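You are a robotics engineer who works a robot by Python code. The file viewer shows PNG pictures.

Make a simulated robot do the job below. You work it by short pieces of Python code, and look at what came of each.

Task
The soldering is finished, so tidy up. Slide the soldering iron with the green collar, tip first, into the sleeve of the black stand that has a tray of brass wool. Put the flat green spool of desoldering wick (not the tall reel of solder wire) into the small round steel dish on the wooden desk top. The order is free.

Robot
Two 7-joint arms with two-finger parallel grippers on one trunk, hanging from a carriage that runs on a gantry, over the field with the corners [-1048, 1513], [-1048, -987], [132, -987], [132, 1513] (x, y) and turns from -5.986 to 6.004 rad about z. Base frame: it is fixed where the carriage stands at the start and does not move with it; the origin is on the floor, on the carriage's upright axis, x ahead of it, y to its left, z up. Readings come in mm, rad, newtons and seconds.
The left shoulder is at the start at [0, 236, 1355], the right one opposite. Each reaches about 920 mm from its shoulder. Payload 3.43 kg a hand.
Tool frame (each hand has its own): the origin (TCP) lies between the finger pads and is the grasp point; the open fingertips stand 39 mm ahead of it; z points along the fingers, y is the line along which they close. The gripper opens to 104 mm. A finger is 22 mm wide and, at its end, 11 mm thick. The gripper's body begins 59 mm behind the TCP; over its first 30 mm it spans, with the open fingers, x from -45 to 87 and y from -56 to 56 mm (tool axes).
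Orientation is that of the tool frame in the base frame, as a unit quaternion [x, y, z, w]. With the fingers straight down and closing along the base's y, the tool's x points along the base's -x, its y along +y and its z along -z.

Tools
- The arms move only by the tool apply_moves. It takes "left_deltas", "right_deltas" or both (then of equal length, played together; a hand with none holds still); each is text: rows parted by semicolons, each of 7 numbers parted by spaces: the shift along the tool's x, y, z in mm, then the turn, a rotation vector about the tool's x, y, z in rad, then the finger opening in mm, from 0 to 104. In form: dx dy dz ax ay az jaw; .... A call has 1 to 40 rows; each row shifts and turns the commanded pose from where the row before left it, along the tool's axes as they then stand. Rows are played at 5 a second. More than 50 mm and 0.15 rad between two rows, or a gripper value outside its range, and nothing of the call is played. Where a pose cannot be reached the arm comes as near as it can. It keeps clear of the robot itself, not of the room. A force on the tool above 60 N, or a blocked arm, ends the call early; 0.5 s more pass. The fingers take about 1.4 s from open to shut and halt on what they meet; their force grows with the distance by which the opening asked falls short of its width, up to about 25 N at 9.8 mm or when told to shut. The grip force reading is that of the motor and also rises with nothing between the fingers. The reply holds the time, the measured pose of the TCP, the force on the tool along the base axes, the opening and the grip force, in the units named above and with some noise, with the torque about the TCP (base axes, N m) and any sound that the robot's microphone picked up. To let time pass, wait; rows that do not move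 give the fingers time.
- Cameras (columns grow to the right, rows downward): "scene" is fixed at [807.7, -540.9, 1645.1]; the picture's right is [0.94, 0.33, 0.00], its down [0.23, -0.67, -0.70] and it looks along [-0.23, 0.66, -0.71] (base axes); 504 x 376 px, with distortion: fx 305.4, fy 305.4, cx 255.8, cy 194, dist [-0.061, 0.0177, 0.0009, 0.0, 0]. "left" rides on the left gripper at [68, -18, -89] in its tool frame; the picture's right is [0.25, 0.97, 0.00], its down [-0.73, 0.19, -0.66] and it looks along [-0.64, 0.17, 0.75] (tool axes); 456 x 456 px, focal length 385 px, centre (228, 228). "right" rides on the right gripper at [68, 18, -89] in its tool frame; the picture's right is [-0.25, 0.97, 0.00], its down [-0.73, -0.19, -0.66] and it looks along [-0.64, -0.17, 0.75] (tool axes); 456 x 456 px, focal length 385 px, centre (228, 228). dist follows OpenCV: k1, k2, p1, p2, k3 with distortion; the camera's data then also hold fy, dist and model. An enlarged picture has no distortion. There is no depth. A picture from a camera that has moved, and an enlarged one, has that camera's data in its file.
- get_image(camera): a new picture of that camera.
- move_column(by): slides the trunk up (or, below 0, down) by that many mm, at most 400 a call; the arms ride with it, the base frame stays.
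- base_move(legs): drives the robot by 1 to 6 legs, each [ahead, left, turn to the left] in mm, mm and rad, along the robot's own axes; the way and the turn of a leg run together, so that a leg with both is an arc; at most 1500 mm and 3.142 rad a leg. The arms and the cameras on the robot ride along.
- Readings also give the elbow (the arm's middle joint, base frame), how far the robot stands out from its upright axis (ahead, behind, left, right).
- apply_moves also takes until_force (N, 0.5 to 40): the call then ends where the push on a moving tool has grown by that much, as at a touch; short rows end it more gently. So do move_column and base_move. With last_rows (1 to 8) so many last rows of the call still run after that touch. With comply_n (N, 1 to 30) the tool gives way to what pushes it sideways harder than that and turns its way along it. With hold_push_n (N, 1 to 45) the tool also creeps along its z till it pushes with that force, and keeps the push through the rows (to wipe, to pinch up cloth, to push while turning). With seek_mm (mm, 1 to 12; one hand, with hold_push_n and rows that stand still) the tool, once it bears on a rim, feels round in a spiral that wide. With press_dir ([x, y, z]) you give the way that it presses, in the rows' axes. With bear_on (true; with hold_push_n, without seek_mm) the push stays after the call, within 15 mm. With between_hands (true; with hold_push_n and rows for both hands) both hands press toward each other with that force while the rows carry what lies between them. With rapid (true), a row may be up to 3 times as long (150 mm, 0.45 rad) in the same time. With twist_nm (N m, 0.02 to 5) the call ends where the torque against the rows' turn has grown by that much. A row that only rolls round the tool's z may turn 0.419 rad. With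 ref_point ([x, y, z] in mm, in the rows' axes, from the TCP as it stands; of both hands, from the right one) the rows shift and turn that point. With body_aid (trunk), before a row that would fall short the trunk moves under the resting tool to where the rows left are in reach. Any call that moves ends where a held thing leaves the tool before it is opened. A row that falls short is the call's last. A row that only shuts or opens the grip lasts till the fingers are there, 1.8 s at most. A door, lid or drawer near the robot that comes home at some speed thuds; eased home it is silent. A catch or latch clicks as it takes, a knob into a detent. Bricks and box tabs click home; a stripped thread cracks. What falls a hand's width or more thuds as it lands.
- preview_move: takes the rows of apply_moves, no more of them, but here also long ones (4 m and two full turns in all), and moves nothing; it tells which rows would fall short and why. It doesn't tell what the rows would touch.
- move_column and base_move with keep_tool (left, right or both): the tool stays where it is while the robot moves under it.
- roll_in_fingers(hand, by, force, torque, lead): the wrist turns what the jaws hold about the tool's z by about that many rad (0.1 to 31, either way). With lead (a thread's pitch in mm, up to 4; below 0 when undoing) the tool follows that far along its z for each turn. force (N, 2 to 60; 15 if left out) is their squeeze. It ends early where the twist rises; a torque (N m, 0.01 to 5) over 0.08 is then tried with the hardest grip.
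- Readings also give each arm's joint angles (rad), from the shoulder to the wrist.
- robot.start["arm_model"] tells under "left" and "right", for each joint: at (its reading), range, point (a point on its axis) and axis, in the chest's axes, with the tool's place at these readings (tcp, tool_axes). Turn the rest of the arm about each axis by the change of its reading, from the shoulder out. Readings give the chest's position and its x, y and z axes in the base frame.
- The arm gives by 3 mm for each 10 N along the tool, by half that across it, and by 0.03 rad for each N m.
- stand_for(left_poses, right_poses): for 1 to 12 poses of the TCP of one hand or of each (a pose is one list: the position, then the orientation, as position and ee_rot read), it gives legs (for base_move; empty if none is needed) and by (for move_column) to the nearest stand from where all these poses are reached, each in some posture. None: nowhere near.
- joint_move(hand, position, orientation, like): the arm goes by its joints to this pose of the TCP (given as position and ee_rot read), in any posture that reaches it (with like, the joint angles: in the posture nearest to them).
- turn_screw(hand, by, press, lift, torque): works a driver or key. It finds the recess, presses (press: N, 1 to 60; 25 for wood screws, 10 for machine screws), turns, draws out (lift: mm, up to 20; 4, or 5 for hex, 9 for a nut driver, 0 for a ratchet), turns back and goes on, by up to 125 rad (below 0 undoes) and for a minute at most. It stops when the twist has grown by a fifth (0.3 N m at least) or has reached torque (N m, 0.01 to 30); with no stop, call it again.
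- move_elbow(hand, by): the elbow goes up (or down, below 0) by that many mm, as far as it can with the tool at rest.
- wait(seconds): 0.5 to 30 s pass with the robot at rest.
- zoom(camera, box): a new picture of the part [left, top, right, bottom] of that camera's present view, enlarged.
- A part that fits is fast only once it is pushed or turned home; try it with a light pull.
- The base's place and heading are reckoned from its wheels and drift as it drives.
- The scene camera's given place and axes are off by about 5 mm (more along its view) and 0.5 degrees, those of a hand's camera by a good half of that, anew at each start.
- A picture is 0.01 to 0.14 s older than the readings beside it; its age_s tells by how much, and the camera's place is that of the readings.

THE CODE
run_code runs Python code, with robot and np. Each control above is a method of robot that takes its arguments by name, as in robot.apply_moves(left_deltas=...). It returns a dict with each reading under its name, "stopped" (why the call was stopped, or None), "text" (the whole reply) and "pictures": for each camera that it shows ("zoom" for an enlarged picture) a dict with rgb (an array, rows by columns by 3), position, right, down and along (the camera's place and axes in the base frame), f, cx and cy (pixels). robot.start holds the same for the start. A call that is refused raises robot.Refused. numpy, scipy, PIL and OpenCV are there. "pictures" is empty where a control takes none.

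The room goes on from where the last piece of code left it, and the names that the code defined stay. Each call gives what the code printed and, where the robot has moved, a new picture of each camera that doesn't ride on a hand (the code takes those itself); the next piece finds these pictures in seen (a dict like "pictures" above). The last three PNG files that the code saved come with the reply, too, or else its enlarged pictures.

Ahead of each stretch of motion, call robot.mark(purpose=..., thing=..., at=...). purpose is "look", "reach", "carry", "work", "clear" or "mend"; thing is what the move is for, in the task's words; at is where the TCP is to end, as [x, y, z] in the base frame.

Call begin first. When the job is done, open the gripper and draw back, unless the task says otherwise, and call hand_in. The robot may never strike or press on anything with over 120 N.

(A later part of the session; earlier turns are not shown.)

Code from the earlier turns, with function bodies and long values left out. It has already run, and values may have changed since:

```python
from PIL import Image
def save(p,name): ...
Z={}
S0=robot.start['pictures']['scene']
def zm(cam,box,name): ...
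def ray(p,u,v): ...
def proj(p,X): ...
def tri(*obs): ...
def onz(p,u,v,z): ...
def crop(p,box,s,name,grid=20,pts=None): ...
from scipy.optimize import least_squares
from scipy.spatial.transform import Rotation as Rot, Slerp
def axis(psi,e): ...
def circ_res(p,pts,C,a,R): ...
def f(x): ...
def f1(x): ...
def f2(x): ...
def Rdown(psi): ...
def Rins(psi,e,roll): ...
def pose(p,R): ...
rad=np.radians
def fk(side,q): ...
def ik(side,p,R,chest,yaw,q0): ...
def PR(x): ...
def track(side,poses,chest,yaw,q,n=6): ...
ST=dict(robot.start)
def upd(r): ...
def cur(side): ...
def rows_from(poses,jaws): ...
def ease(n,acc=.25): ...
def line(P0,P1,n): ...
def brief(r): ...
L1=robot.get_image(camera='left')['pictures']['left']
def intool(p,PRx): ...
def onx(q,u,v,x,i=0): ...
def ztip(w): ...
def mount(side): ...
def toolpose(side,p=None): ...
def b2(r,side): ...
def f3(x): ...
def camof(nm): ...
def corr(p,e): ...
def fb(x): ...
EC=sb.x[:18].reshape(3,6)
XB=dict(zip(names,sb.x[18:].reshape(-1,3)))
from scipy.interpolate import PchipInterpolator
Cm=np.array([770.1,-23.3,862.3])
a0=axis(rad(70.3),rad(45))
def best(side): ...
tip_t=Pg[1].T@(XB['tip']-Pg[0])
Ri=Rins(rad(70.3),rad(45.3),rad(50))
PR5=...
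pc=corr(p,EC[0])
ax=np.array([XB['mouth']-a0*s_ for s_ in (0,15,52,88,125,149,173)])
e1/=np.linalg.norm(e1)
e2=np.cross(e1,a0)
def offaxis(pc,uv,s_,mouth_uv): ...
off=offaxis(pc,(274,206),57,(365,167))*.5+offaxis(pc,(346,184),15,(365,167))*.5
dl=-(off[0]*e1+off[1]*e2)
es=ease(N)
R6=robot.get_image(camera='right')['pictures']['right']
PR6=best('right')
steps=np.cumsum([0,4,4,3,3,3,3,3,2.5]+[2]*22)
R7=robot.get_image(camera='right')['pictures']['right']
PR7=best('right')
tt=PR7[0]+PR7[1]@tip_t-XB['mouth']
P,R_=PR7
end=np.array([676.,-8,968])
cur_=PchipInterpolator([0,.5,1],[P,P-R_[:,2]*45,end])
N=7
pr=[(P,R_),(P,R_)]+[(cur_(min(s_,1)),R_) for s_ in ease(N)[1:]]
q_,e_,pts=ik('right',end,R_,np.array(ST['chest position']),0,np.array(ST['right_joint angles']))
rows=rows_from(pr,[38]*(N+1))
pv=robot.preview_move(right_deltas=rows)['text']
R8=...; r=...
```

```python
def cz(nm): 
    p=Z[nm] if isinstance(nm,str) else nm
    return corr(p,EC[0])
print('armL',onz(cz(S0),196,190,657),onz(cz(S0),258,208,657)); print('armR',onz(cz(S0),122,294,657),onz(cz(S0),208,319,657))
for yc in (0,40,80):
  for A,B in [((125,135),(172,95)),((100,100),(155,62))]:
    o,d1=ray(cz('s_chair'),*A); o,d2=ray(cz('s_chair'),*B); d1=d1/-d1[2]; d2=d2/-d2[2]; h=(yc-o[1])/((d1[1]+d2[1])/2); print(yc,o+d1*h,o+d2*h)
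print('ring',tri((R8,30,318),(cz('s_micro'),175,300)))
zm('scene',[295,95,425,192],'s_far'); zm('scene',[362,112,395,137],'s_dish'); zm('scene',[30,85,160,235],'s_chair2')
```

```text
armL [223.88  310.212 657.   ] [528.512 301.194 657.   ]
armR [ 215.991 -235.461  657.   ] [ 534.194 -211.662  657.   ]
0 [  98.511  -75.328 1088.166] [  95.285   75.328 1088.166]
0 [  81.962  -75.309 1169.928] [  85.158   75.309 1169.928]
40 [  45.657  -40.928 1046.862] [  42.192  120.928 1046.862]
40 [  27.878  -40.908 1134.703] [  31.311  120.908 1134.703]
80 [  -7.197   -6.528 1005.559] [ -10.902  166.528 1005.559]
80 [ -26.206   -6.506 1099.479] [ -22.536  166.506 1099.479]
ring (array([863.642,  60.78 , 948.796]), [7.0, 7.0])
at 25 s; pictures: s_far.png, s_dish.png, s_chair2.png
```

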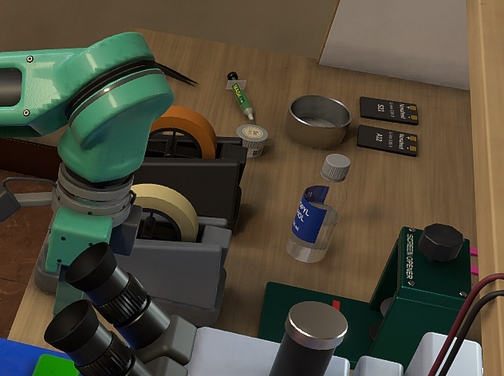

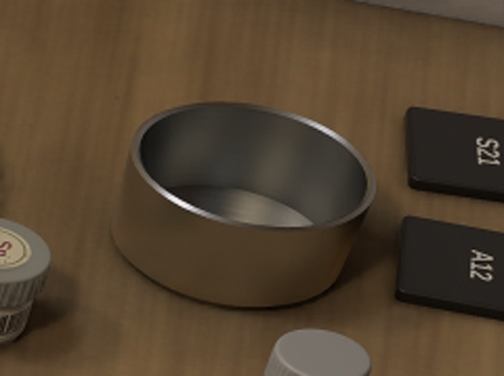

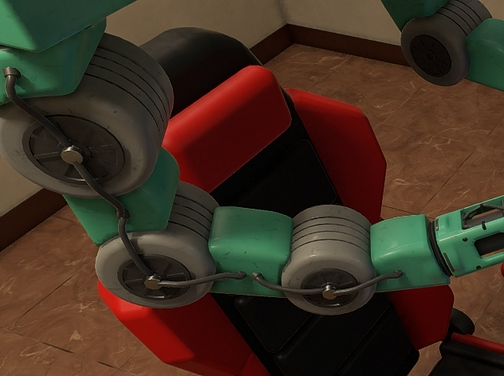

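```python
pd=cz('s_dish'); zz=np.array([0,0,1.])
rim=[(129,152),(377,183),(225,101),(280,229),(160,114),(320,125),(175,203),(350,218)]; bot=[(112,238),(160,283),(250,307),(310,298)]
def f4(x): return np.r_[circ_res(pd,rim,np.r_[x[:2],x[2]],zz,x[3]),circ_res(pd,bot,np.r_[x[:2],751],zz,x[4])]
s4=least_squares(f4,[965,950,785,43,42],diff_step=1e-5); print(s4.x,s4.fun)
pf=cz('s_far')
bb=onz(pf,303,248,751); print('bottle base',bb); o,d=ray(pf,337,160); print('bottle top',o+d*(bb[1]-o[1])/d[1])
print('jar',onz(pf,250,150,751))
g=onz(pf,216,325,751); print('grey disp corner',g); o,d=ray(pf,226,245); print(o+d*(g[1]-o[1])/d[1]); o,d=ray(pf,160,188); print('roll top',o+d*(g[1]+40-o[1])/d[1])
o,d=ray(pf,180,110); print('orange top',onz(pf,180,110,900),onz(pf,180,110,880))
g=onz(pf,260,282,755); print('opener plate',g,onz(pf,440,238,880))
# spool
pl=corr(Z['l1_spool'],EC[1]); top=[(95,255),(349,290),(205,143),(245,406),(130,175),(310,192),(135,355),(325,368)]
def f5(x): return circ_res(pl,top,np.r_[x[:2],761.5],zz,x[2])
s5=least_squares(f5,[757,277,18],diff_step=1e-5); print('spool',s5.x,s5.fun)
pL=corr(L1,EC[1]); print('box',[onz(pL,*uv,766).round() for uv in [(265,72),(285,8),(335,98)]])
print('tail',onz(pl,172,136,756),XB['tail'])
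print('disc',onz(cz('b2'),290,222,910),onz(cz('b2'),224,222,910))
```

```text
[963.565 969.598 783.206  41.91   40.324] [ 1.398  1.361  0.563 -1.784 -2.017 -0.773  0.342 -0.552  0.174 -0.371
  0.532 -0.328]
bottle base [968.518 698.452 751.   ]
bottle top [970.717 698.452 881.077]
jar [884.841 893.718 751.   ]
grey disp corner [884.308 519.265 751.   ]
[869.379 519.265 863.866]
roll top [786.759 559.265 891.503]
orange top [785.236 711.861 900.   ] [784.584 745.472 880.   ]
opener plate [924.131 609.097 755.   ] [1082.481  586.858  880.   ]
spool [756.894 277.137  17.849] [ 1.284 -0.921  0.64   0.15   1.14  -2.477 -3.521  3.191]
box [array([747., 337., 766.]), array([709., 337., 766.]), array([751., 388., 766.])]
tail [741.533 266.96  756.   ] [723.95  254.927 754.381]
disc [802.685 164.614 910.   ] [778.438 155.964 910.   ]
at 25 s; pictures: none, as the robot has not moved
```

```python
SP=np.array([757.0,277.1]); Rs=Rdown(rad(14))
PLs=best('left'); N=8
pl_=line(PLs,(np.r_[SP,797.],Rs),N)
rows=rows_from(pl_,[50]+[47]*(N-1))
print(ik('left',np.r_[SP,781.],Rs,np.array(ST['chest position']),0,np.array(ST['left_joint angles']))[:2])
pv=robot.preview_move(left_deltas=rows+'; 0 0 17 0 0 0 47')['text']; print(pv)
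if 'every row is in reach' in pv:
    robot.mark(purpose='reach',thing='flat green spool of desoldering wick',at=[757,277,781])
    r=upd(robot.apply_moves(left_deltas=rows)); b2(r,'left')
    L2=robot.get_image(camera='left')['pictures']['left']; save(L2,'l.png'); PL2=best('left'); print(PL2[0])
    zm('left',[110,30,350,270],'l2')
```

```text
(array([-0.056,  0.7  ,  0.293,  0.463,  2.601,  1.753,  2.901]), np.float64(0.0135501349811987))
every row is in reach
stopped: None
{'t': 26.9, 'left_position': [757.8, 276.9, 797.6], 'left_ee_rot': [-0.122, 0.992, 0.001, -0.001], 'left_wrist_force': [0.0, -0.3, 0.6], 'left_ft_torque': [0.0, 0.0, 0.0], 'left_gripper_width': 47.5, 'left_grip_force': 0.1, 'left_joint angles': [-0.054, 0.691, 0.297, 0.513, 2.567, 1.82, 2.868], 'left_elbow': [386.1, 297.8, 1075.6], "left joints allow a turn about the tool's z of": [5.934, -0.175], 'chest position': [128.1, 76.2, 1256.2]}
[758.412 276.611 797.256]
at 27 s; pictures: scene, l.png, l2.png
```

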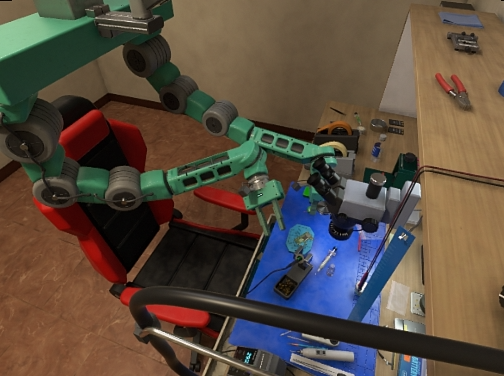

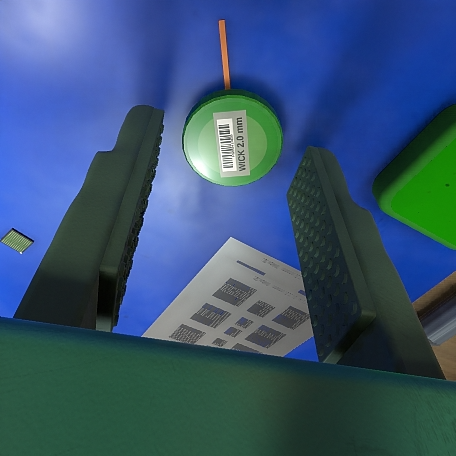

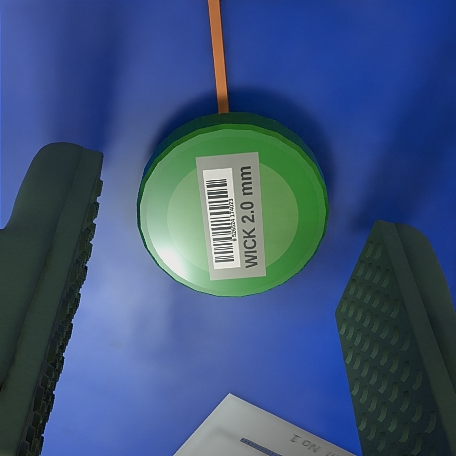

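```python
TP=toolpose('left','l2'); pl=corr(Z['l2'],EC[1])
X=onz(pl,231.5,215.5,761); dt=TP[1].T@(X-TP[0]); print(X,dt, TP[1].T@(onz(corr(L2,EC[1]),222,20,755)-TP[0]))
q=corr(intool('l2',TP),EC[1]); fa,fb_=onx(q,103,153,11),onx(q,375,221,11); print(fa,fb_,onx(q,335,315,-11))
q=corr(intool(L2,TP),EC[1]); print('finger profile',[onx(q,*uv,11).round(1) for uv in [(128,112),(112,150),(96,152),(83,187),(15,315)]])
dx,dy=dt[0],dt[1]-(fa[1]+fb_[1])/2
if abs(dx)<5 and abs(dy)<4:
    rows=f'{dx*.6:.2f} {dy*.6:.2f} 4 0 0 0 47; {dx*.4:.2f} {dy*.4:.2f} 4 0 0 0 47; '+'; '.join(f'0 0 {d} 0 0 0 47' for d in [3,2,1.3,1.2,1.2,1.2])
    r=upd(robot.apply_moves(left_deltas=rows,until_force=2.5)); b2(r,'left'); PL3=best('left'); print(PL3[0])
    if PL3[0][2]<785.5:
        r=upd(robot.apply_moves(left_deltas='0 0 0 0 0 0 39; 0 0 1.0 0 0 0 24; 0 0 0 0 0 0 24; 0 0 0 0 0 0 24')); b2(r,'left'); PL4=best('left'); print(PL4[0])
    L4=robot.get_image(camera='left')['pictures']['left']; save(L4,'l.png'); zm('left',[110,30,350,270],'l4')
```

```text
[757.287 276.36  761.   ] [ 1.548  0.339 35.919] [ 38.163 -12.545  42.011]
[ 11.    -24.656  28.988] [11.    24.294 28.207] [-11.     24.969  29.22 ]
finger profile [array([ 11. , -34.8,  22.2]), array([ 11. , -34.5,  -0.6]), array([ 11. , -37.8,  -3.1]), array([ 11. , -36.9, -18.1]), array([ 11. , -37.5, -52.7])]
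stopped: stopped in row 7 (left hand): the force on the tool changed by as much as was asked; the commanded pose now lies on the row's line, as far along as the tool got
{'t': 28.9, 'left_position': [755.6, 276.6, 782.2], 'left_ee_rot': [-0.122, 0.993, 0.0, 0.0], 'left_wrist_force': [-1.1, 0.8, 0.9], 'left_ft_torque': [-0.01, -0.01, -0.01], 'left_gripper_width': 47.3, 'left_grip_force': 0.1, 'left_joint angles': [-0.054, 0.703, 0.262, 0.504, 2.59, 1.773, 2.887], 'left_elbow': [385.9, 297.2, 1071.7], "left joints allow a turn about the tool's z of": [5.934, 0.0], 'chest position': [127.8, 76.2, 1256.2]}
["stopped in row 7 (left hand): the force on the tool changed by as much as was asked; the commanded pose now lies on the row's line, as far along as the tool got"]
[755.71  276.552 782.586]
stopped: None
{'t': 30.7, 'left_position': [755.3, 276.5, 782.0], 'left_ee_rot': [-0.122, 0.993, 0.0, 0.0], 'left_wrist_force': [0.0, -0.1, 2.2], 'left_mean force': [0.61, 0.21, 1.24], 'left_ft_torque': [0.0, -0.01, 0.0], 'left_gripper_width': 37.2, 'left_grip_force': 24.7, 'left_joint angles': [-0.054, 0.696, 0.265, 0.51, 2.59, 1.775, 2.887], 'left_elbow': [385.1, 297.4, 1074.4], "left joints allow a turn about the tool's z of": [5.934, 0.0], 'chest position': [128.1, 76.3, 1256.2]}
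[755.398 276.469 782.368]
at 31 s; pictures: scene, l.png, l4.png
```

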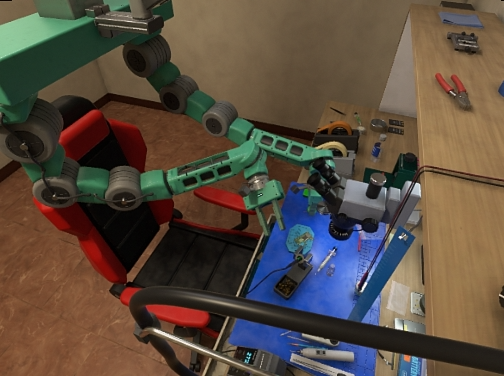

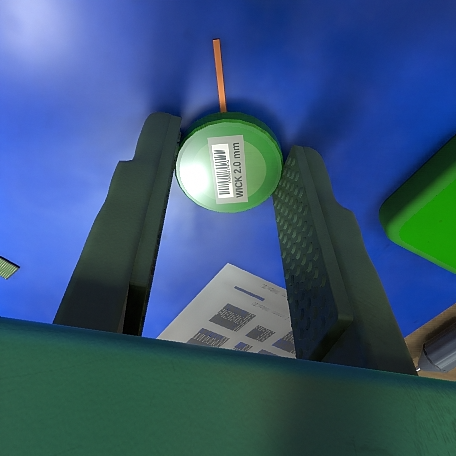

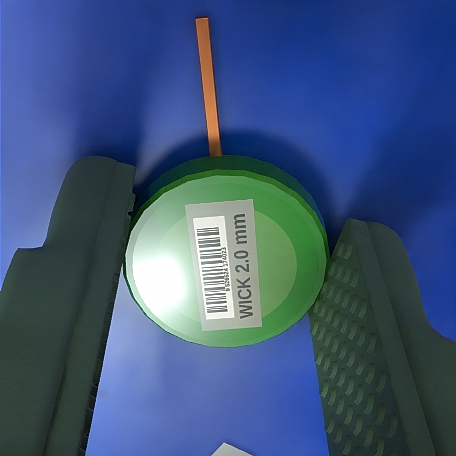

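```python
print('eyepiece left edge',[ (lambda o,d:o+d*(y-o[1])/d[1])(*ray(cz('s_micro'),48,118)) for y in (10,50)])
robot.mark(purpose='carry',thing='flat green spool of desoldering wick',at=[964,970,782])
r=upd(robot.move_column(by=200)); b2(r,'left'); print(r['right_position'],r['right_elbow'],r['robot x, y, heading'])
L5=robot.get_image(camera='left')['pictures']['left']; save(L5,'l.png')
P,R_=best('left'); c0=np.array(ST['chest position'])
for th,Y,zc in [(-55,880,1190),(-60,880,1210),(-60,900,1230),(-50,860,1150)]:
    Rz=Rot.from_euler('z',rad(th)).as_matrix(); c1=np.array([128,Y,c0[2]]); P1=c1+Rz@(P-c0); R1_=Rz@R_; c1[2]=zc
    print(th,Y,zc,P1)
    Rd=Rdown(rad(-10))
    track('left',[(P1-[0,0,c0[2]-zc],R1_),(P1,R1_),(np.array([850,850,950.]),Rd),(np.array([964,970,840.]),Rd),(np.array([968,970,780.]),Rd)],c1,rad(th),np.array(ST['left_joint angles']),n=3)
```

```text
eyepiece left edge [array([ 747.887,   10.   , 1142.159]), array([ 743.393,   50.   , 1105.55 ])]
stopped: None
{'t': 33.8, 'left_position': [755.3, 277.3, 980.3], 'left_ee_rot': [-0.122, 0.993, 0.0, 0.0], 'left_wrist_force': [-0.3, 0.2, 0.4], 'left_ft_torque': [0.01, 0.01, 0.02], 'left_gripper_width': 37.2, 'left_grip_force': 25.9, 'left_joint angles': [-0.054, 0.696, 0.269, 0.503, 2.592, 1.772, 2.889], 'left_elbow': [384.8, 296.9, 1270.9], 'chest position': [127.2, 75.2, 1456.5]}
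[676.5, -6.5, 1168.6] [248.8, -75.8, 1231.6] [127.3, 74.2, -0.001]
-55 880 1190 [653.418 480.779 980.439]
left [653. 481. 980.] err 0.0 q [-0.05  0.68  0.87  0.39  2.15  2.51  2.45] elbow [ 461.  791. 1097.] wrist [ 653.  481. 1195.]
left [850. 850. 950.] err 0.0 q [0.66 0.17 1.29 0.51 2.08 2.6  2.21] elbow [ 505.  958. 1051.] wrist [ 850.  850. 1164.]
left [964. 970. 840.] err 0.0 q [0.89 0.67 0.62 0.38 2.45 2.05 2.35] elbow [ 587.  997. 1055.] wrist [ 964.  970. 1054.]
left [968. 970. 780.] err 0.0 q [0.89 0.74 0.44 0.36 2.55 1.87 2.44] elbow [ 594.  996. 1044.] wrist [968. 970. 994.]
-60 880 1210 [616.624 436.505 980.439]
left [617. 437. 980.] err 0.0 q [-0.05  0.65  0.83  0.43  2.18  2.47  2.48] elbow [ 451.  764. 1104.] wrist [ 617.  436. 1195.]
left [850. 850. 950.] err 0.0 q [0.77 0.07 1.3  0.6  2.09 2.59 2.19] elbow [ 502.  949. 1053.] wrist [ 850.  850. 1164.]
left [964. 970. 840.] err 0.0 q [1.   0.58 0.66 0.42 2.46 2.04 2.33] elbow [ 586.  987. 1058.] wrist [ 964.  970. 1054.]
left [968. 970. 780.] err 0.0 q [1.   0.66 0.47 0.39 2.56 1.85 2.42] elbow [ 594.  986. 1048.] wrist [968. 970. 994.]
-60 900 1230 [616.624 456.505 980.439]
left [617. 457. 980.] err 0.0 q [-0.05  0.63  0.79  0.47  2.21  2.43  2.51] elbow [ 450.  786. 1111.] wrist [ 617.  456. 1195.]
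left [850. 850. 950.] err 0.0 q [0.73 0.09 1.19 0.67 2.12 2.55 2.26] elbow [ 504.  962. 1059.] wrist [ 850.  850. 1164.]
left [964. 970. 840.] err 0.0 q [0.97 0.6  0.58 0.45 2.48 1.99 2.38] elbow [ 587.  999. 1070.] wrist [ 964.  970. 1054.]
left [968. 970. 780.] err 0.0 q [0.97 0.71 0.38 0.4  2.58 1.79 2.49] elbow [ 597.  998. 1065.] wrist [968. 970. 994.]
-50 860 1150 [686.213 508.091 980.439]
left [686. 508. 980.] err 0.0 q [-0.05  0.75  0.93  0.29  2.1   2.57  2.4 ] elbow [ 469.  798. 1086.] wrist [ 686.  508. 1195.]
left [850. 850. 950.] err 0.0 q [0.58 0.3  1.36 0.33 2.05 2.63 2.17] elbow [ 505.  953. 1047.] wrist [ 850.  850. 1164.]
left [964. 970. 840.] err 0.0 q [0.81 0.77 0.63 0.3  2.43 2.1  2.31] elbow [ 586.  994. 1044.] wrist [ 964.  970. 1054.]
left [968. 970. 780.] err 0.0 q [0.81 0.82 0.46 0.31 2.52 1.92 2.41] elbow [ 592.  994. 1028.] wrist [968. 970. 994.]
at 34 s; pictures: scene, l.png
```

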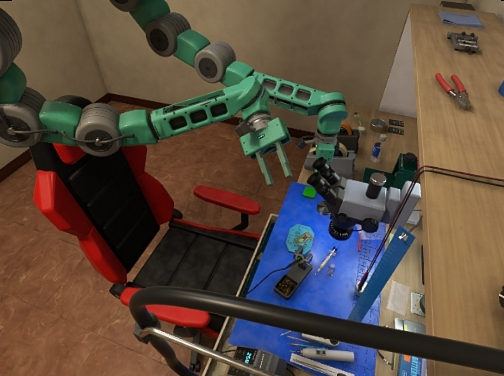

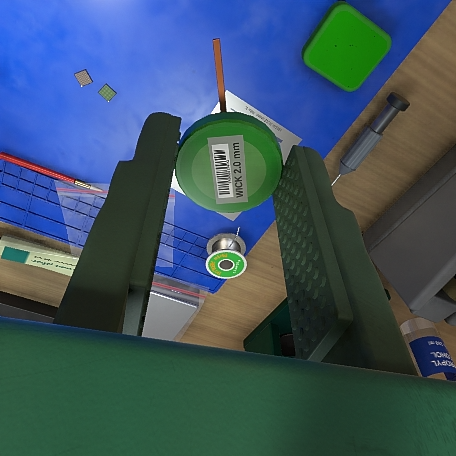

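```python
def arc_to(x,y,h):
    x0,y0,h0=ST['robot x, y, heading']; d=np.array([x-x0,y-y0]); dh=h-h0
    L=np.linalg.norm(d)*(dh/2)/np.sin(dh/2); a=np.arctan2(d[1],d[0])-h0-dh/2
    return [float(L*np.cos(a)),float(L*np.sin(a)),float(dh)]
lg=arc_to(118,480,rad(-30)); print(lg)
r=upd(robot.base_move(legs=[lg])); print(r['stopped'],r['robot x, y, heading'],r['t'])
x,y,h=r['robot x, y, heading']
if not r['stopped'] and abs(x-118)<25:
    lg=arc_to(126,890,rad(-60)); print(lg)
    r=upd(robot.base_move(legs=[lg])); print(r['stopped'],r['robot x, y, heading'])
b2(r,'left'); print(r['right_position'],r['right_elbow'])
L6=robot.get_image(camera='left')['pictures']['left']; save(L6,'l.png')
```

```text
[-115.51669629736304, 393.97662943462007, -0.5225987755982988]
None [118.5, 481.4, -0.517] 36.4
[-285.9861935480184, 298.64705267483885, -0.5301975511965976]
None [126.1, 890.4, -1.053]
stopped: None
{'t': 39.1, 'left_position': [613.5, 445.0, 981.1], 'left_ee_rot': [0.394, 0.919, -0.002, -0.001], 'left_wrist_force': [0.1, 0.4, 0.6], 'left_ft_torque': [0.0, 0.0, 0.0], 'left_gripper_width': 37.2, 'left_grip_force': 25.0, 'left_joint angles': [-0.052, 0.686, 0.276, 0.511, 2.595, 1.773, 2.885], 'left_elbow': [446.6, 778.5, 1271.1], 'chest position': [127.0, 889.6, 1456.5]}
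[327.2, 374.4, 1169.3] [57.4, 713.0, 1233.2]
at 39 s; pictures: scene, l.png
```

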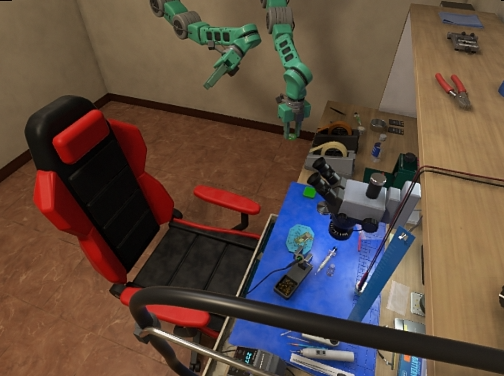

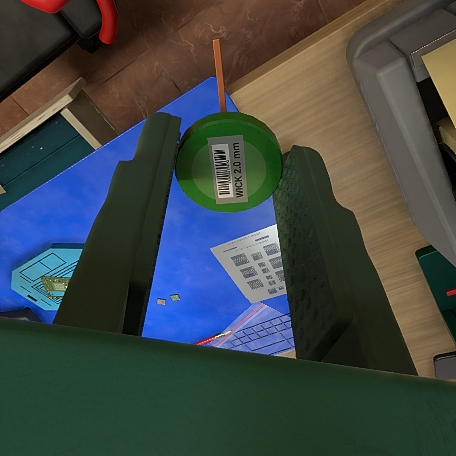

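```python
print('drift check',onz(corr(L6,EC[1]),210,251,754.5),XB['sten'])
r=upd(robot.move_column(by=-245,keep_tool='left')); b2(r,'left'); print(r['right_position'])
if not r['stopped']:
    P,R_=best('left'); Rd=Rdown(rad(-20))
    cv_=PchipInterpolator([0,.4,.72,.88,1],[P,[735,680,978],[850,860,955],[915,935,910],[950,962,862]])
    sl=Slerp([0,1],Rot.from_matrix([R_,Rd])); N=21
    pl_=[(cv_(min(s_,1)),sl(min(s_,1)).as_matrix()) for s_ in ease(N)]
    rows=rows_from(pl_,[24]*N); pv=robot.preview_move(left_deltas=rows)['text']; print(pv)
    if 'every row is in reach' in pv:
        r=upd(robot.apply_moves(left_deltas=rows)); b2(r,'left')
L7=robot.get_image(camera='left')['pictures']['left']; save(L7,'l.png'); zm('left',[90,0,370,280],'l7'); zm('scene',[330,40,440,160],'s9')
```

```text
drift check [803.686 300.905 754.5  ] [801.623 300.73  754.563]
stopped: None
{'t': 45.4, 'left_position': [614.3, 444.8, 984.5], 'left_ee_rot': [0.394, 0.919, -0.002, -0.001], 'left_wrist_force': [0.3, -0.4, 0.4], 'left_ft_torque': [-0.04, 0.03, -0.01], 'left_gripper_width': 37.2, 'left_grip_force': 25.2, 'left_joint angles': [-0.052, 0.595, 0.532, 0.677, 2.327, 2.267, 2.618], 'left_elbow': [445.9, 780.6, 1145.6], 'chest position': [126.5, 891.1, 1315.4]}
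[326.9, 374.2, 1012.0]
every row is in reach
stopped: None
{'t': 49.9, 'left_position': [951.0, 962.5, 862.2], 'left_ee_rot': [0.175, 0.984, 0.001, -0.002], 'left_wrist_force': [0.3, 1.3, 0.4], 'left_ft_torque': [-0.01, -0.01, 0.01], 'left_gripper_width': 37.2, 'left_grip_force': 25.0, 'left_joint angles': [0.979, 0.599, 0.344, 0.614, 2.531, 1.897, 2.253], 'left_elbow': [576.9, 990.2, 1120.5], "left joints allow a turn about the tool's z of": [5.236, -0.698], 'chest position': [128.2, 890.6, 1317.9]}
at 50 s; pictures: scene, l.png, l7.png, s9.png
```

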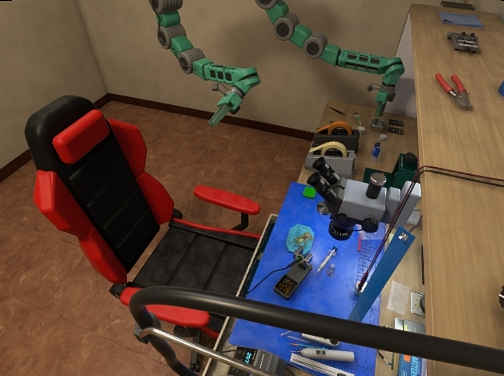

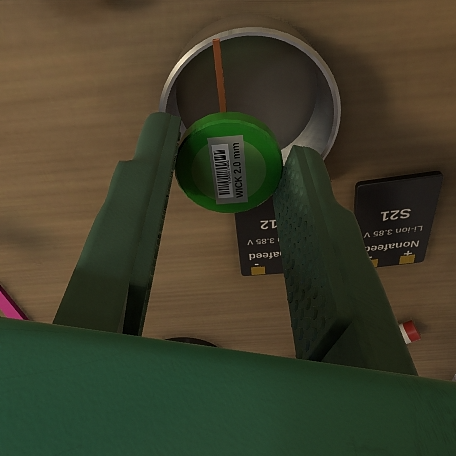

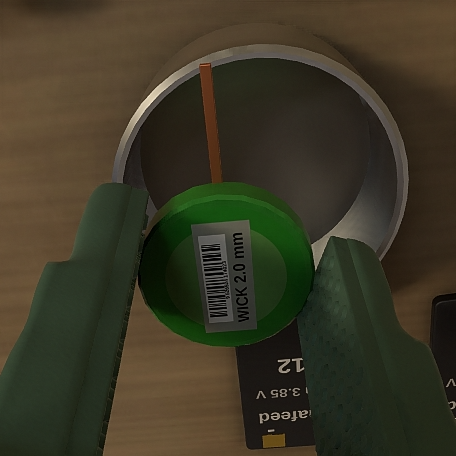

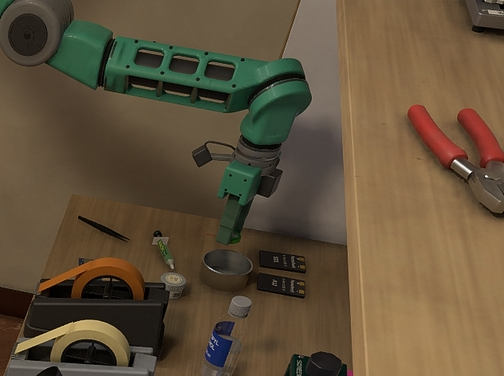

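```python
pl=corr(Z['l7'],EC[1]); TP=toolpose('left','l7')
ro_=[(113,175),(135,112),(180,68),(250,44),(320,55),(375,93),(406,155),(402,220),(383,257)]
ri_=[(124,178),(145,118),(190,76),(255,57),(320,68),(370,108),(396,170),(390,222),(376,250)]
fl_=[(363,110),(369,150),(360,195),(340,224),(315,243)]
def f6(x):
    C=x[:3]
    return np.r_[circ_res(pl,ro_,C,zz,41.9),circ_res(pl,ri_,C,zz,x[3]),circ_res(pl,fl_,np.r_[C[:2],x[4]],zz,x[5]),(x[4]-754)/2]
s6=least_squares(f6,[960,968,783,39,754,38],diff_step=1e-5); print(s6.x,s6.fun)
DC=s6.x[:3]; print('in tool',TP[1].T@(DC-TP[0]),TP[0])
th=np.linspace(0,2*np.pi,60); cc=lambda C,R:proj(pl,C+R*np.c_[np.cos(th),np.sin(th),0*th])
crop('l7',[80,0,440,300],2.5,'a.png',pts=np.r_[cc(DC,41.9),cc(DC,s6.x[3]),cc(np.r_[DC[:2],s6.x[4]],s6.x[5])])
q=corr(intool('l7',TP),EC[1]); print('spool',onx(q,225,274,21,2),'tail',onx(q,206,64,26.5,2))
```

```text
[962.219 970.499 784.764  38.921 755.917  36.47 ] [-0.763  0.173  0.475  0.575 -0.977 -0.717  0.385  1.124  0.727 -1.106
  0.557  1.206  0.473  0.309 -1.376 -0.255  0.132 -0.13  -0.275 -0.661
  1.169  0.702 -0.839  0.958]
in tool [-9.613 11.919 78.289] [949.023 962.484 863.029]
spool [ 0.176 -0.678 21.   ] tail [ 36.464 -13.511  26.5  ]
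at 50 s; pictures: a.png
```

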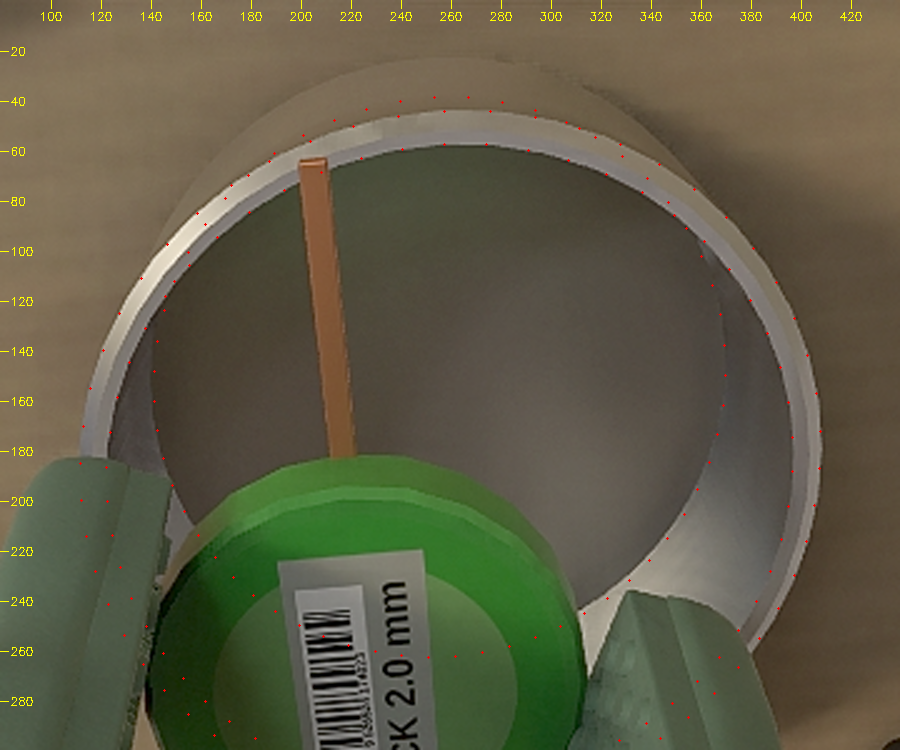

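```python
robot.mark(purpose='carry',thing='flat green spool of desoldering wick into the small round steel dish',at=[965,970,783])
d_=np.array([-12.8,12.3,6.]); rows='; '.join(' '.join(f'{v:.2f}' for v in d_*w)+' 0 0 0 24' for w in (.3,.45,.25))
print(robot.preview_move(left_deltas=rows)['text'])
r=upd(robot.apply_moves(left_deltas=rows)); b2(r,'left')
zm('left',[90,0,370,280],'l8'); pl=corr(Z['l8'],EC[1]); TP=toolpose('left','l8'); print(TP[0],TP[1].T@(DC-TP[0]))
want=TP[0]+TP[1]@np.array([3,-.4,0]); want[2]=DC[2]
crop('l8',[40,0,420,320],2.5,'a.png',pts=np.r_[cc(want,41.9),cc(want,38.9)])
```

```text
every row is in reach
stopped: None
{'t': 51.0, 'left_position': [965.0, 969.5, 855.9], 'left_ee_rot': [0.176, 0.984, 0.0, -0.001], 'left_wrist_force': [-0.1, -0.2, -0.6], 'left_ft_torque': [0.02, -0.01, 0.02], 'left_gripper_width': 37.2, 'left_grip_force': 24.9, 'left_joint angles': [0.993, 0.723, 0.248, 0.525, 2.573, 1.81, 2.283], 'left_elbow': [593.8, 992.8, 1138.9], "left joints allow a turn about the tool's z of": [5.236, -0.698], 'chest position': [128.2, 890.6, 1317.9]}
[964.28  969.979 855.632] [ 2.013 -0.337 70.87 ]
at 51 s; pictures: scene, l8.png, a.png
```

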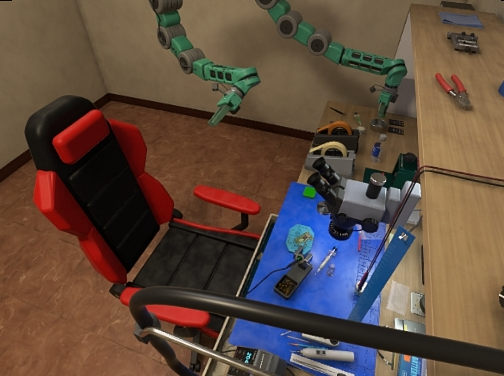

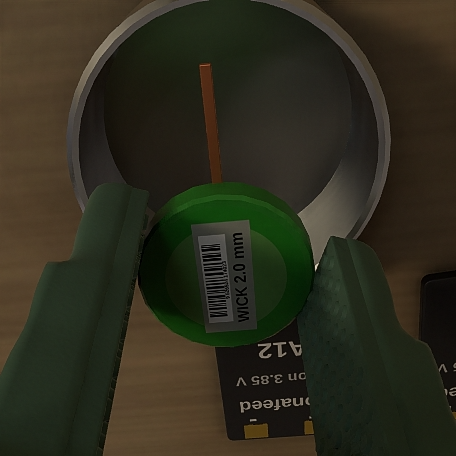

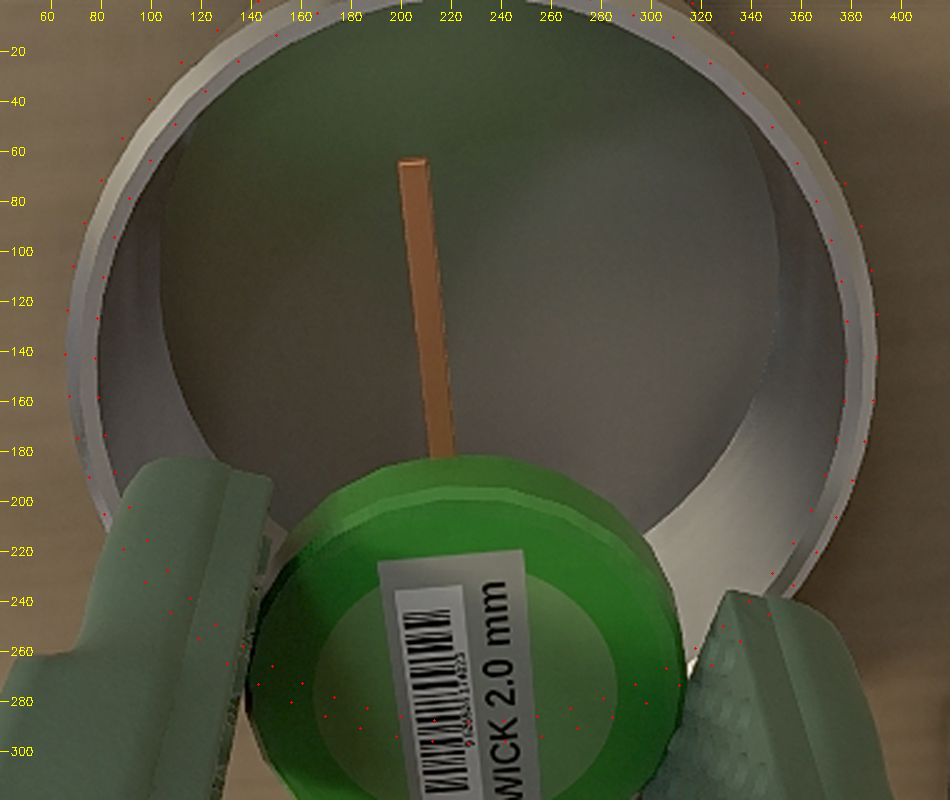

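```python
r=upd(robot.move_column(by=-62,until_force=3)); b2(r,'left'); print(best('left')[0])
zm('left',[90,0,370,280],'l9')
if not r['stopped']:
    rows='; '.join(f'0 0 {d} 0 0 0 24' for d in [3,2.5,2,1.5]+[1.2]*8)
    pv=robot.preview_move(left_deltas=rows)['text']; print(pv)
    if 'every row is in reach' in pv:
        r=upd(robot.apply_moves(left_deltas=rows,until_force=2.5)); b2(r,'left'); print(best('left')[0])
        zm('left',[90,0,370,280],'l10'); zm('scene',[358,100,402,140],'s10')
```

```text
stopped: None
{'t': 55.5, 'left_position': [965.3, 968.2, 793.9], 'left_ee_rot': [0.176, 0.984, 0.001, -0.002], 'left_wrist_force': [0.3, -0.1, 0.3], 'left_ft_torque': [-0.03, 0.0, -0.02], 'left_gripper_width': 37.2, 'left_grip_force': 25.1, 'left_joint angles': [0.993, 0.73, 0.236, 0.529, 2.573, 1.808, 2.283], 'left_elbow': [594.2, 993.6, 1076.1], 'chest position': [127.6, 890.9, 1256.1]}
[965.489 968.872 793.802]
every row is in reach
stopped: stopped in row 7 (left hand): the force on the tool changed by as much as was asked; the commanded pose now lies on the row's line, as far along as the tool got
{'t': 57.5, 'left_position': [966.2, 969.6, 782.5], 'left_ee_rot': [0.176, 0.984, 0.001, -0.002], 'left_wrist_force': [-0.2, 0.3, -0.2], 'left_ft_torque': [-0.02, 0.01, 0.04], 'left_gripper_width': 37.2, 'left_grip_force': 24.5, 'left_joint angles': [0.995, 0.756, 0.199, 0.508, 2.592, 1.765, 2.302], 'left_elbow': [596.4, 991.8, 1075.7], "left joints allow a turn about the tool's z of": [5.411, -0.698], 'chest position': [127.6, 890.9, 1256.2]}
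["stopped in row 7 (left hand): the force on the tool changed by as much as was asked; the commanded pose now lies on the row's line, as far along as the tool got"]
[966.065 970.142 782.728]
at 57 s; pictures: scene, l9.png, l10.png, s10.png
```

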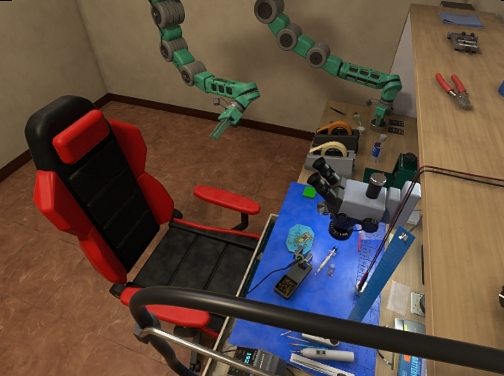

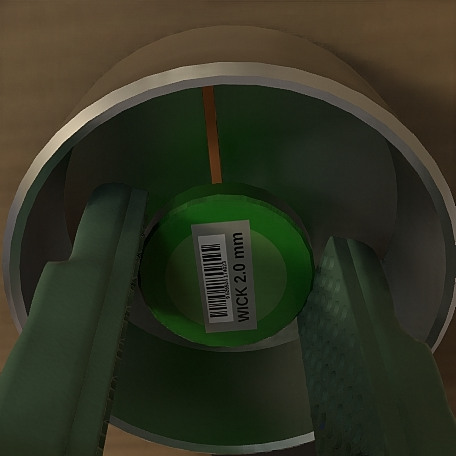

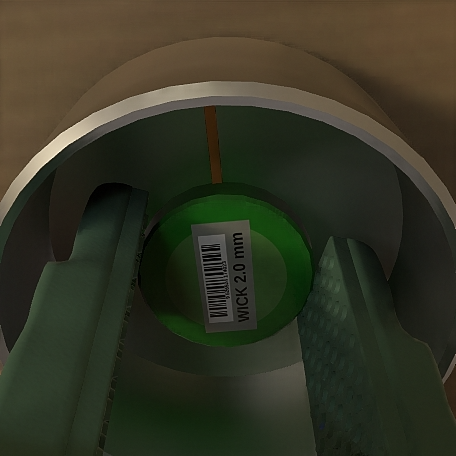

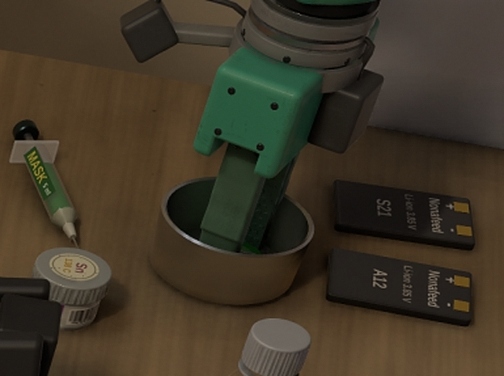

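```python
P,R_=best('left'); end=np.array([925.,968,895])
robot.mark(purpose='clear',thing='flat green spool of desoldering wick',at=[float(v) for v in end])
cv_=PchipInterpolator([0,.2,.42,1],[P,P+[0,0,24],P+[0,0,50],end]); N=9
pl_=[(P,R_)]*3+[(cv_(min(s_,1)),R_) for s_ in ease(N)[1:]]
rows=rows_from(pl_,[42.5]*(N+2)); print(robot.preview_move(left_deltas=rows)['text'])
r=upd(robot.apply_moves(left_deltas=rows)); b2(r,'left')
L11=robot.get_image(camera='left')['pictures']['left']; save(L11,'l.png')
zm('scene',[362,112,395,137],'s_dish2'); zm('scene',[255,235,335,295],'s11')
```

```text
every row is in reach
stopped: None
{'t': 60.5, 'left_position': [925.4, 967.1, 895.8], 'left_ee_rot': [0.176, 0.984, 0.001, -0.001], 'left_wrist_force': [-0.1, 1.0, -0.5], 'left_ft_torque': [0.02, -0.04, -0.01], 'left_gripper_width': 42.8, 'left_grip_force': 0.1, 'left_joint angles': [0.984, 0.394, 0.632, 0.787, 2.306, 2.288, 2.025], 'left_elbow': [553.2, 990.5, 1054.9], "left joints allow a turn about the tool's z of": [5.236, -1.047], 'chest position': [127.5, 890.9, 1256.2]}
at 61 s; pictures: scene, l.png, s_dish2.png, s11.png
```

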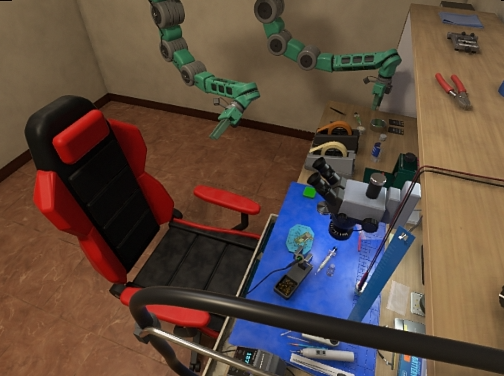

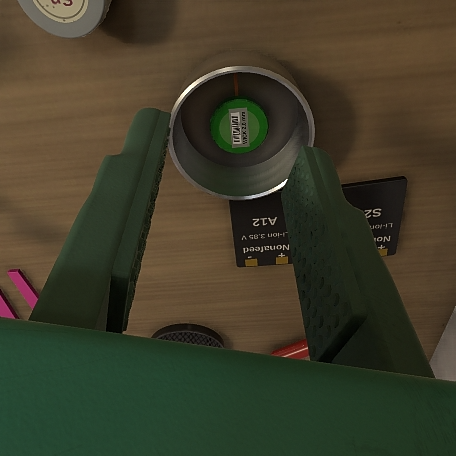

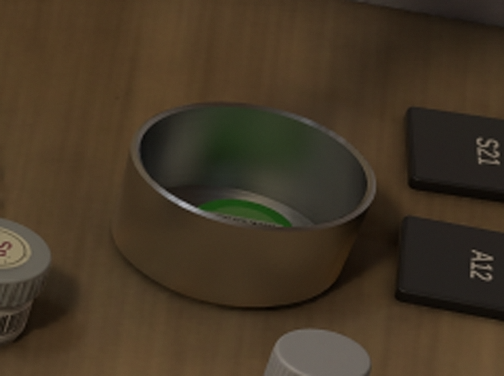

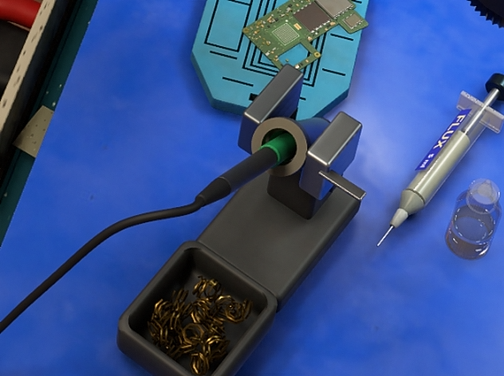

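```python
for n_,b in [('a',[220,170,420,376]),('b',[290,90,440,240]),('c',[220,270,330,376])]:
    p=robot.zoom(camera='scene',box=b)['pictures']['zoom']
    Image.fromarray(np.hstack([Z[n_]['rgb'],p['rgb']]).astype(np.uint8)).save(n_+'.png')
```

```text
at 61 s; pictures: a.png, b.png, c.png
```

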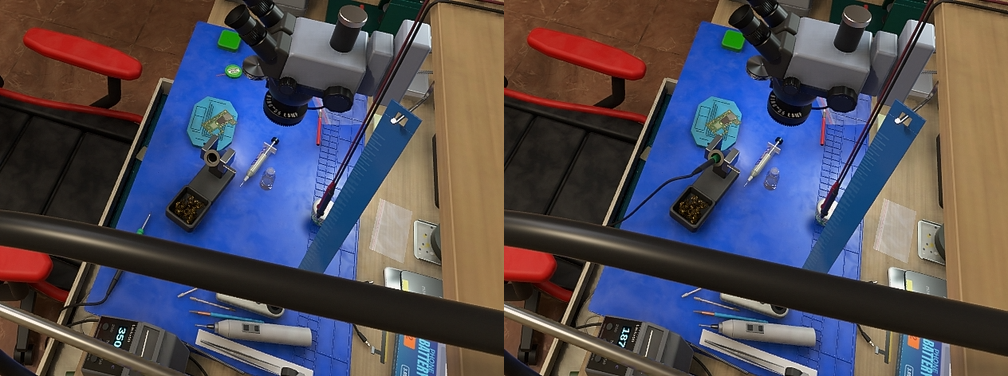

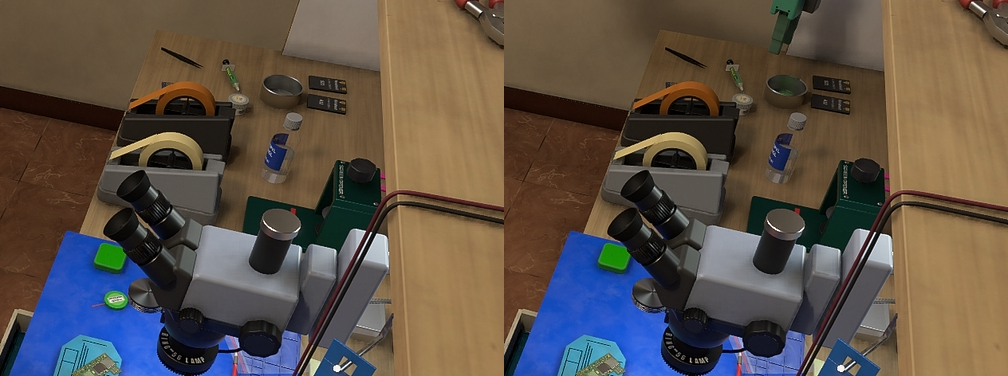

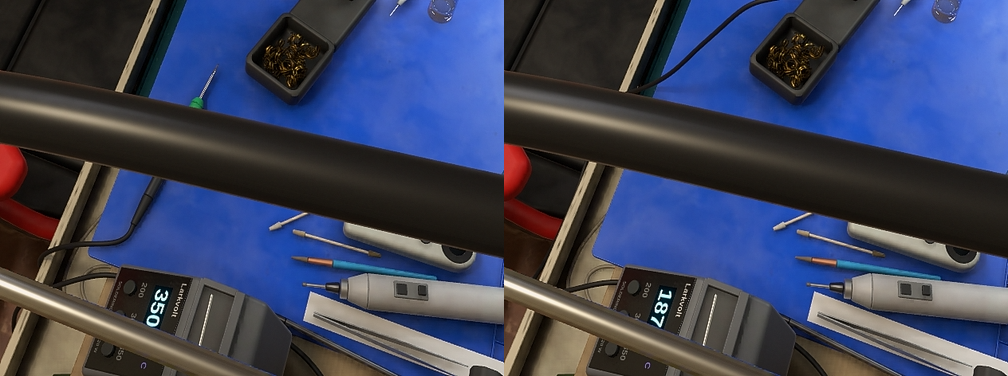

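```python
p=zm('scene',[222,342,268,376],'s_disp'); Image.fromarray(np.rot90(p['rgb']).astype(np.uint8)).save('s_disp.png')
```

```text
at 61 s; pictures: s_disp.png
```

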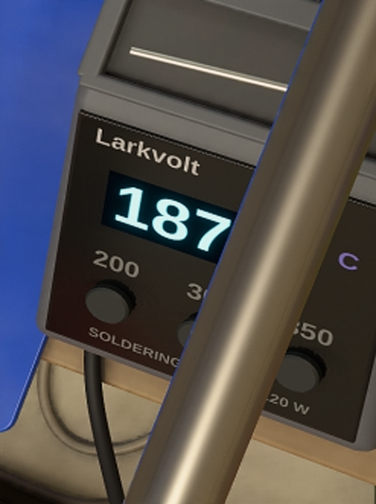

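Request:
hand_in()

```text
Handed in.
```

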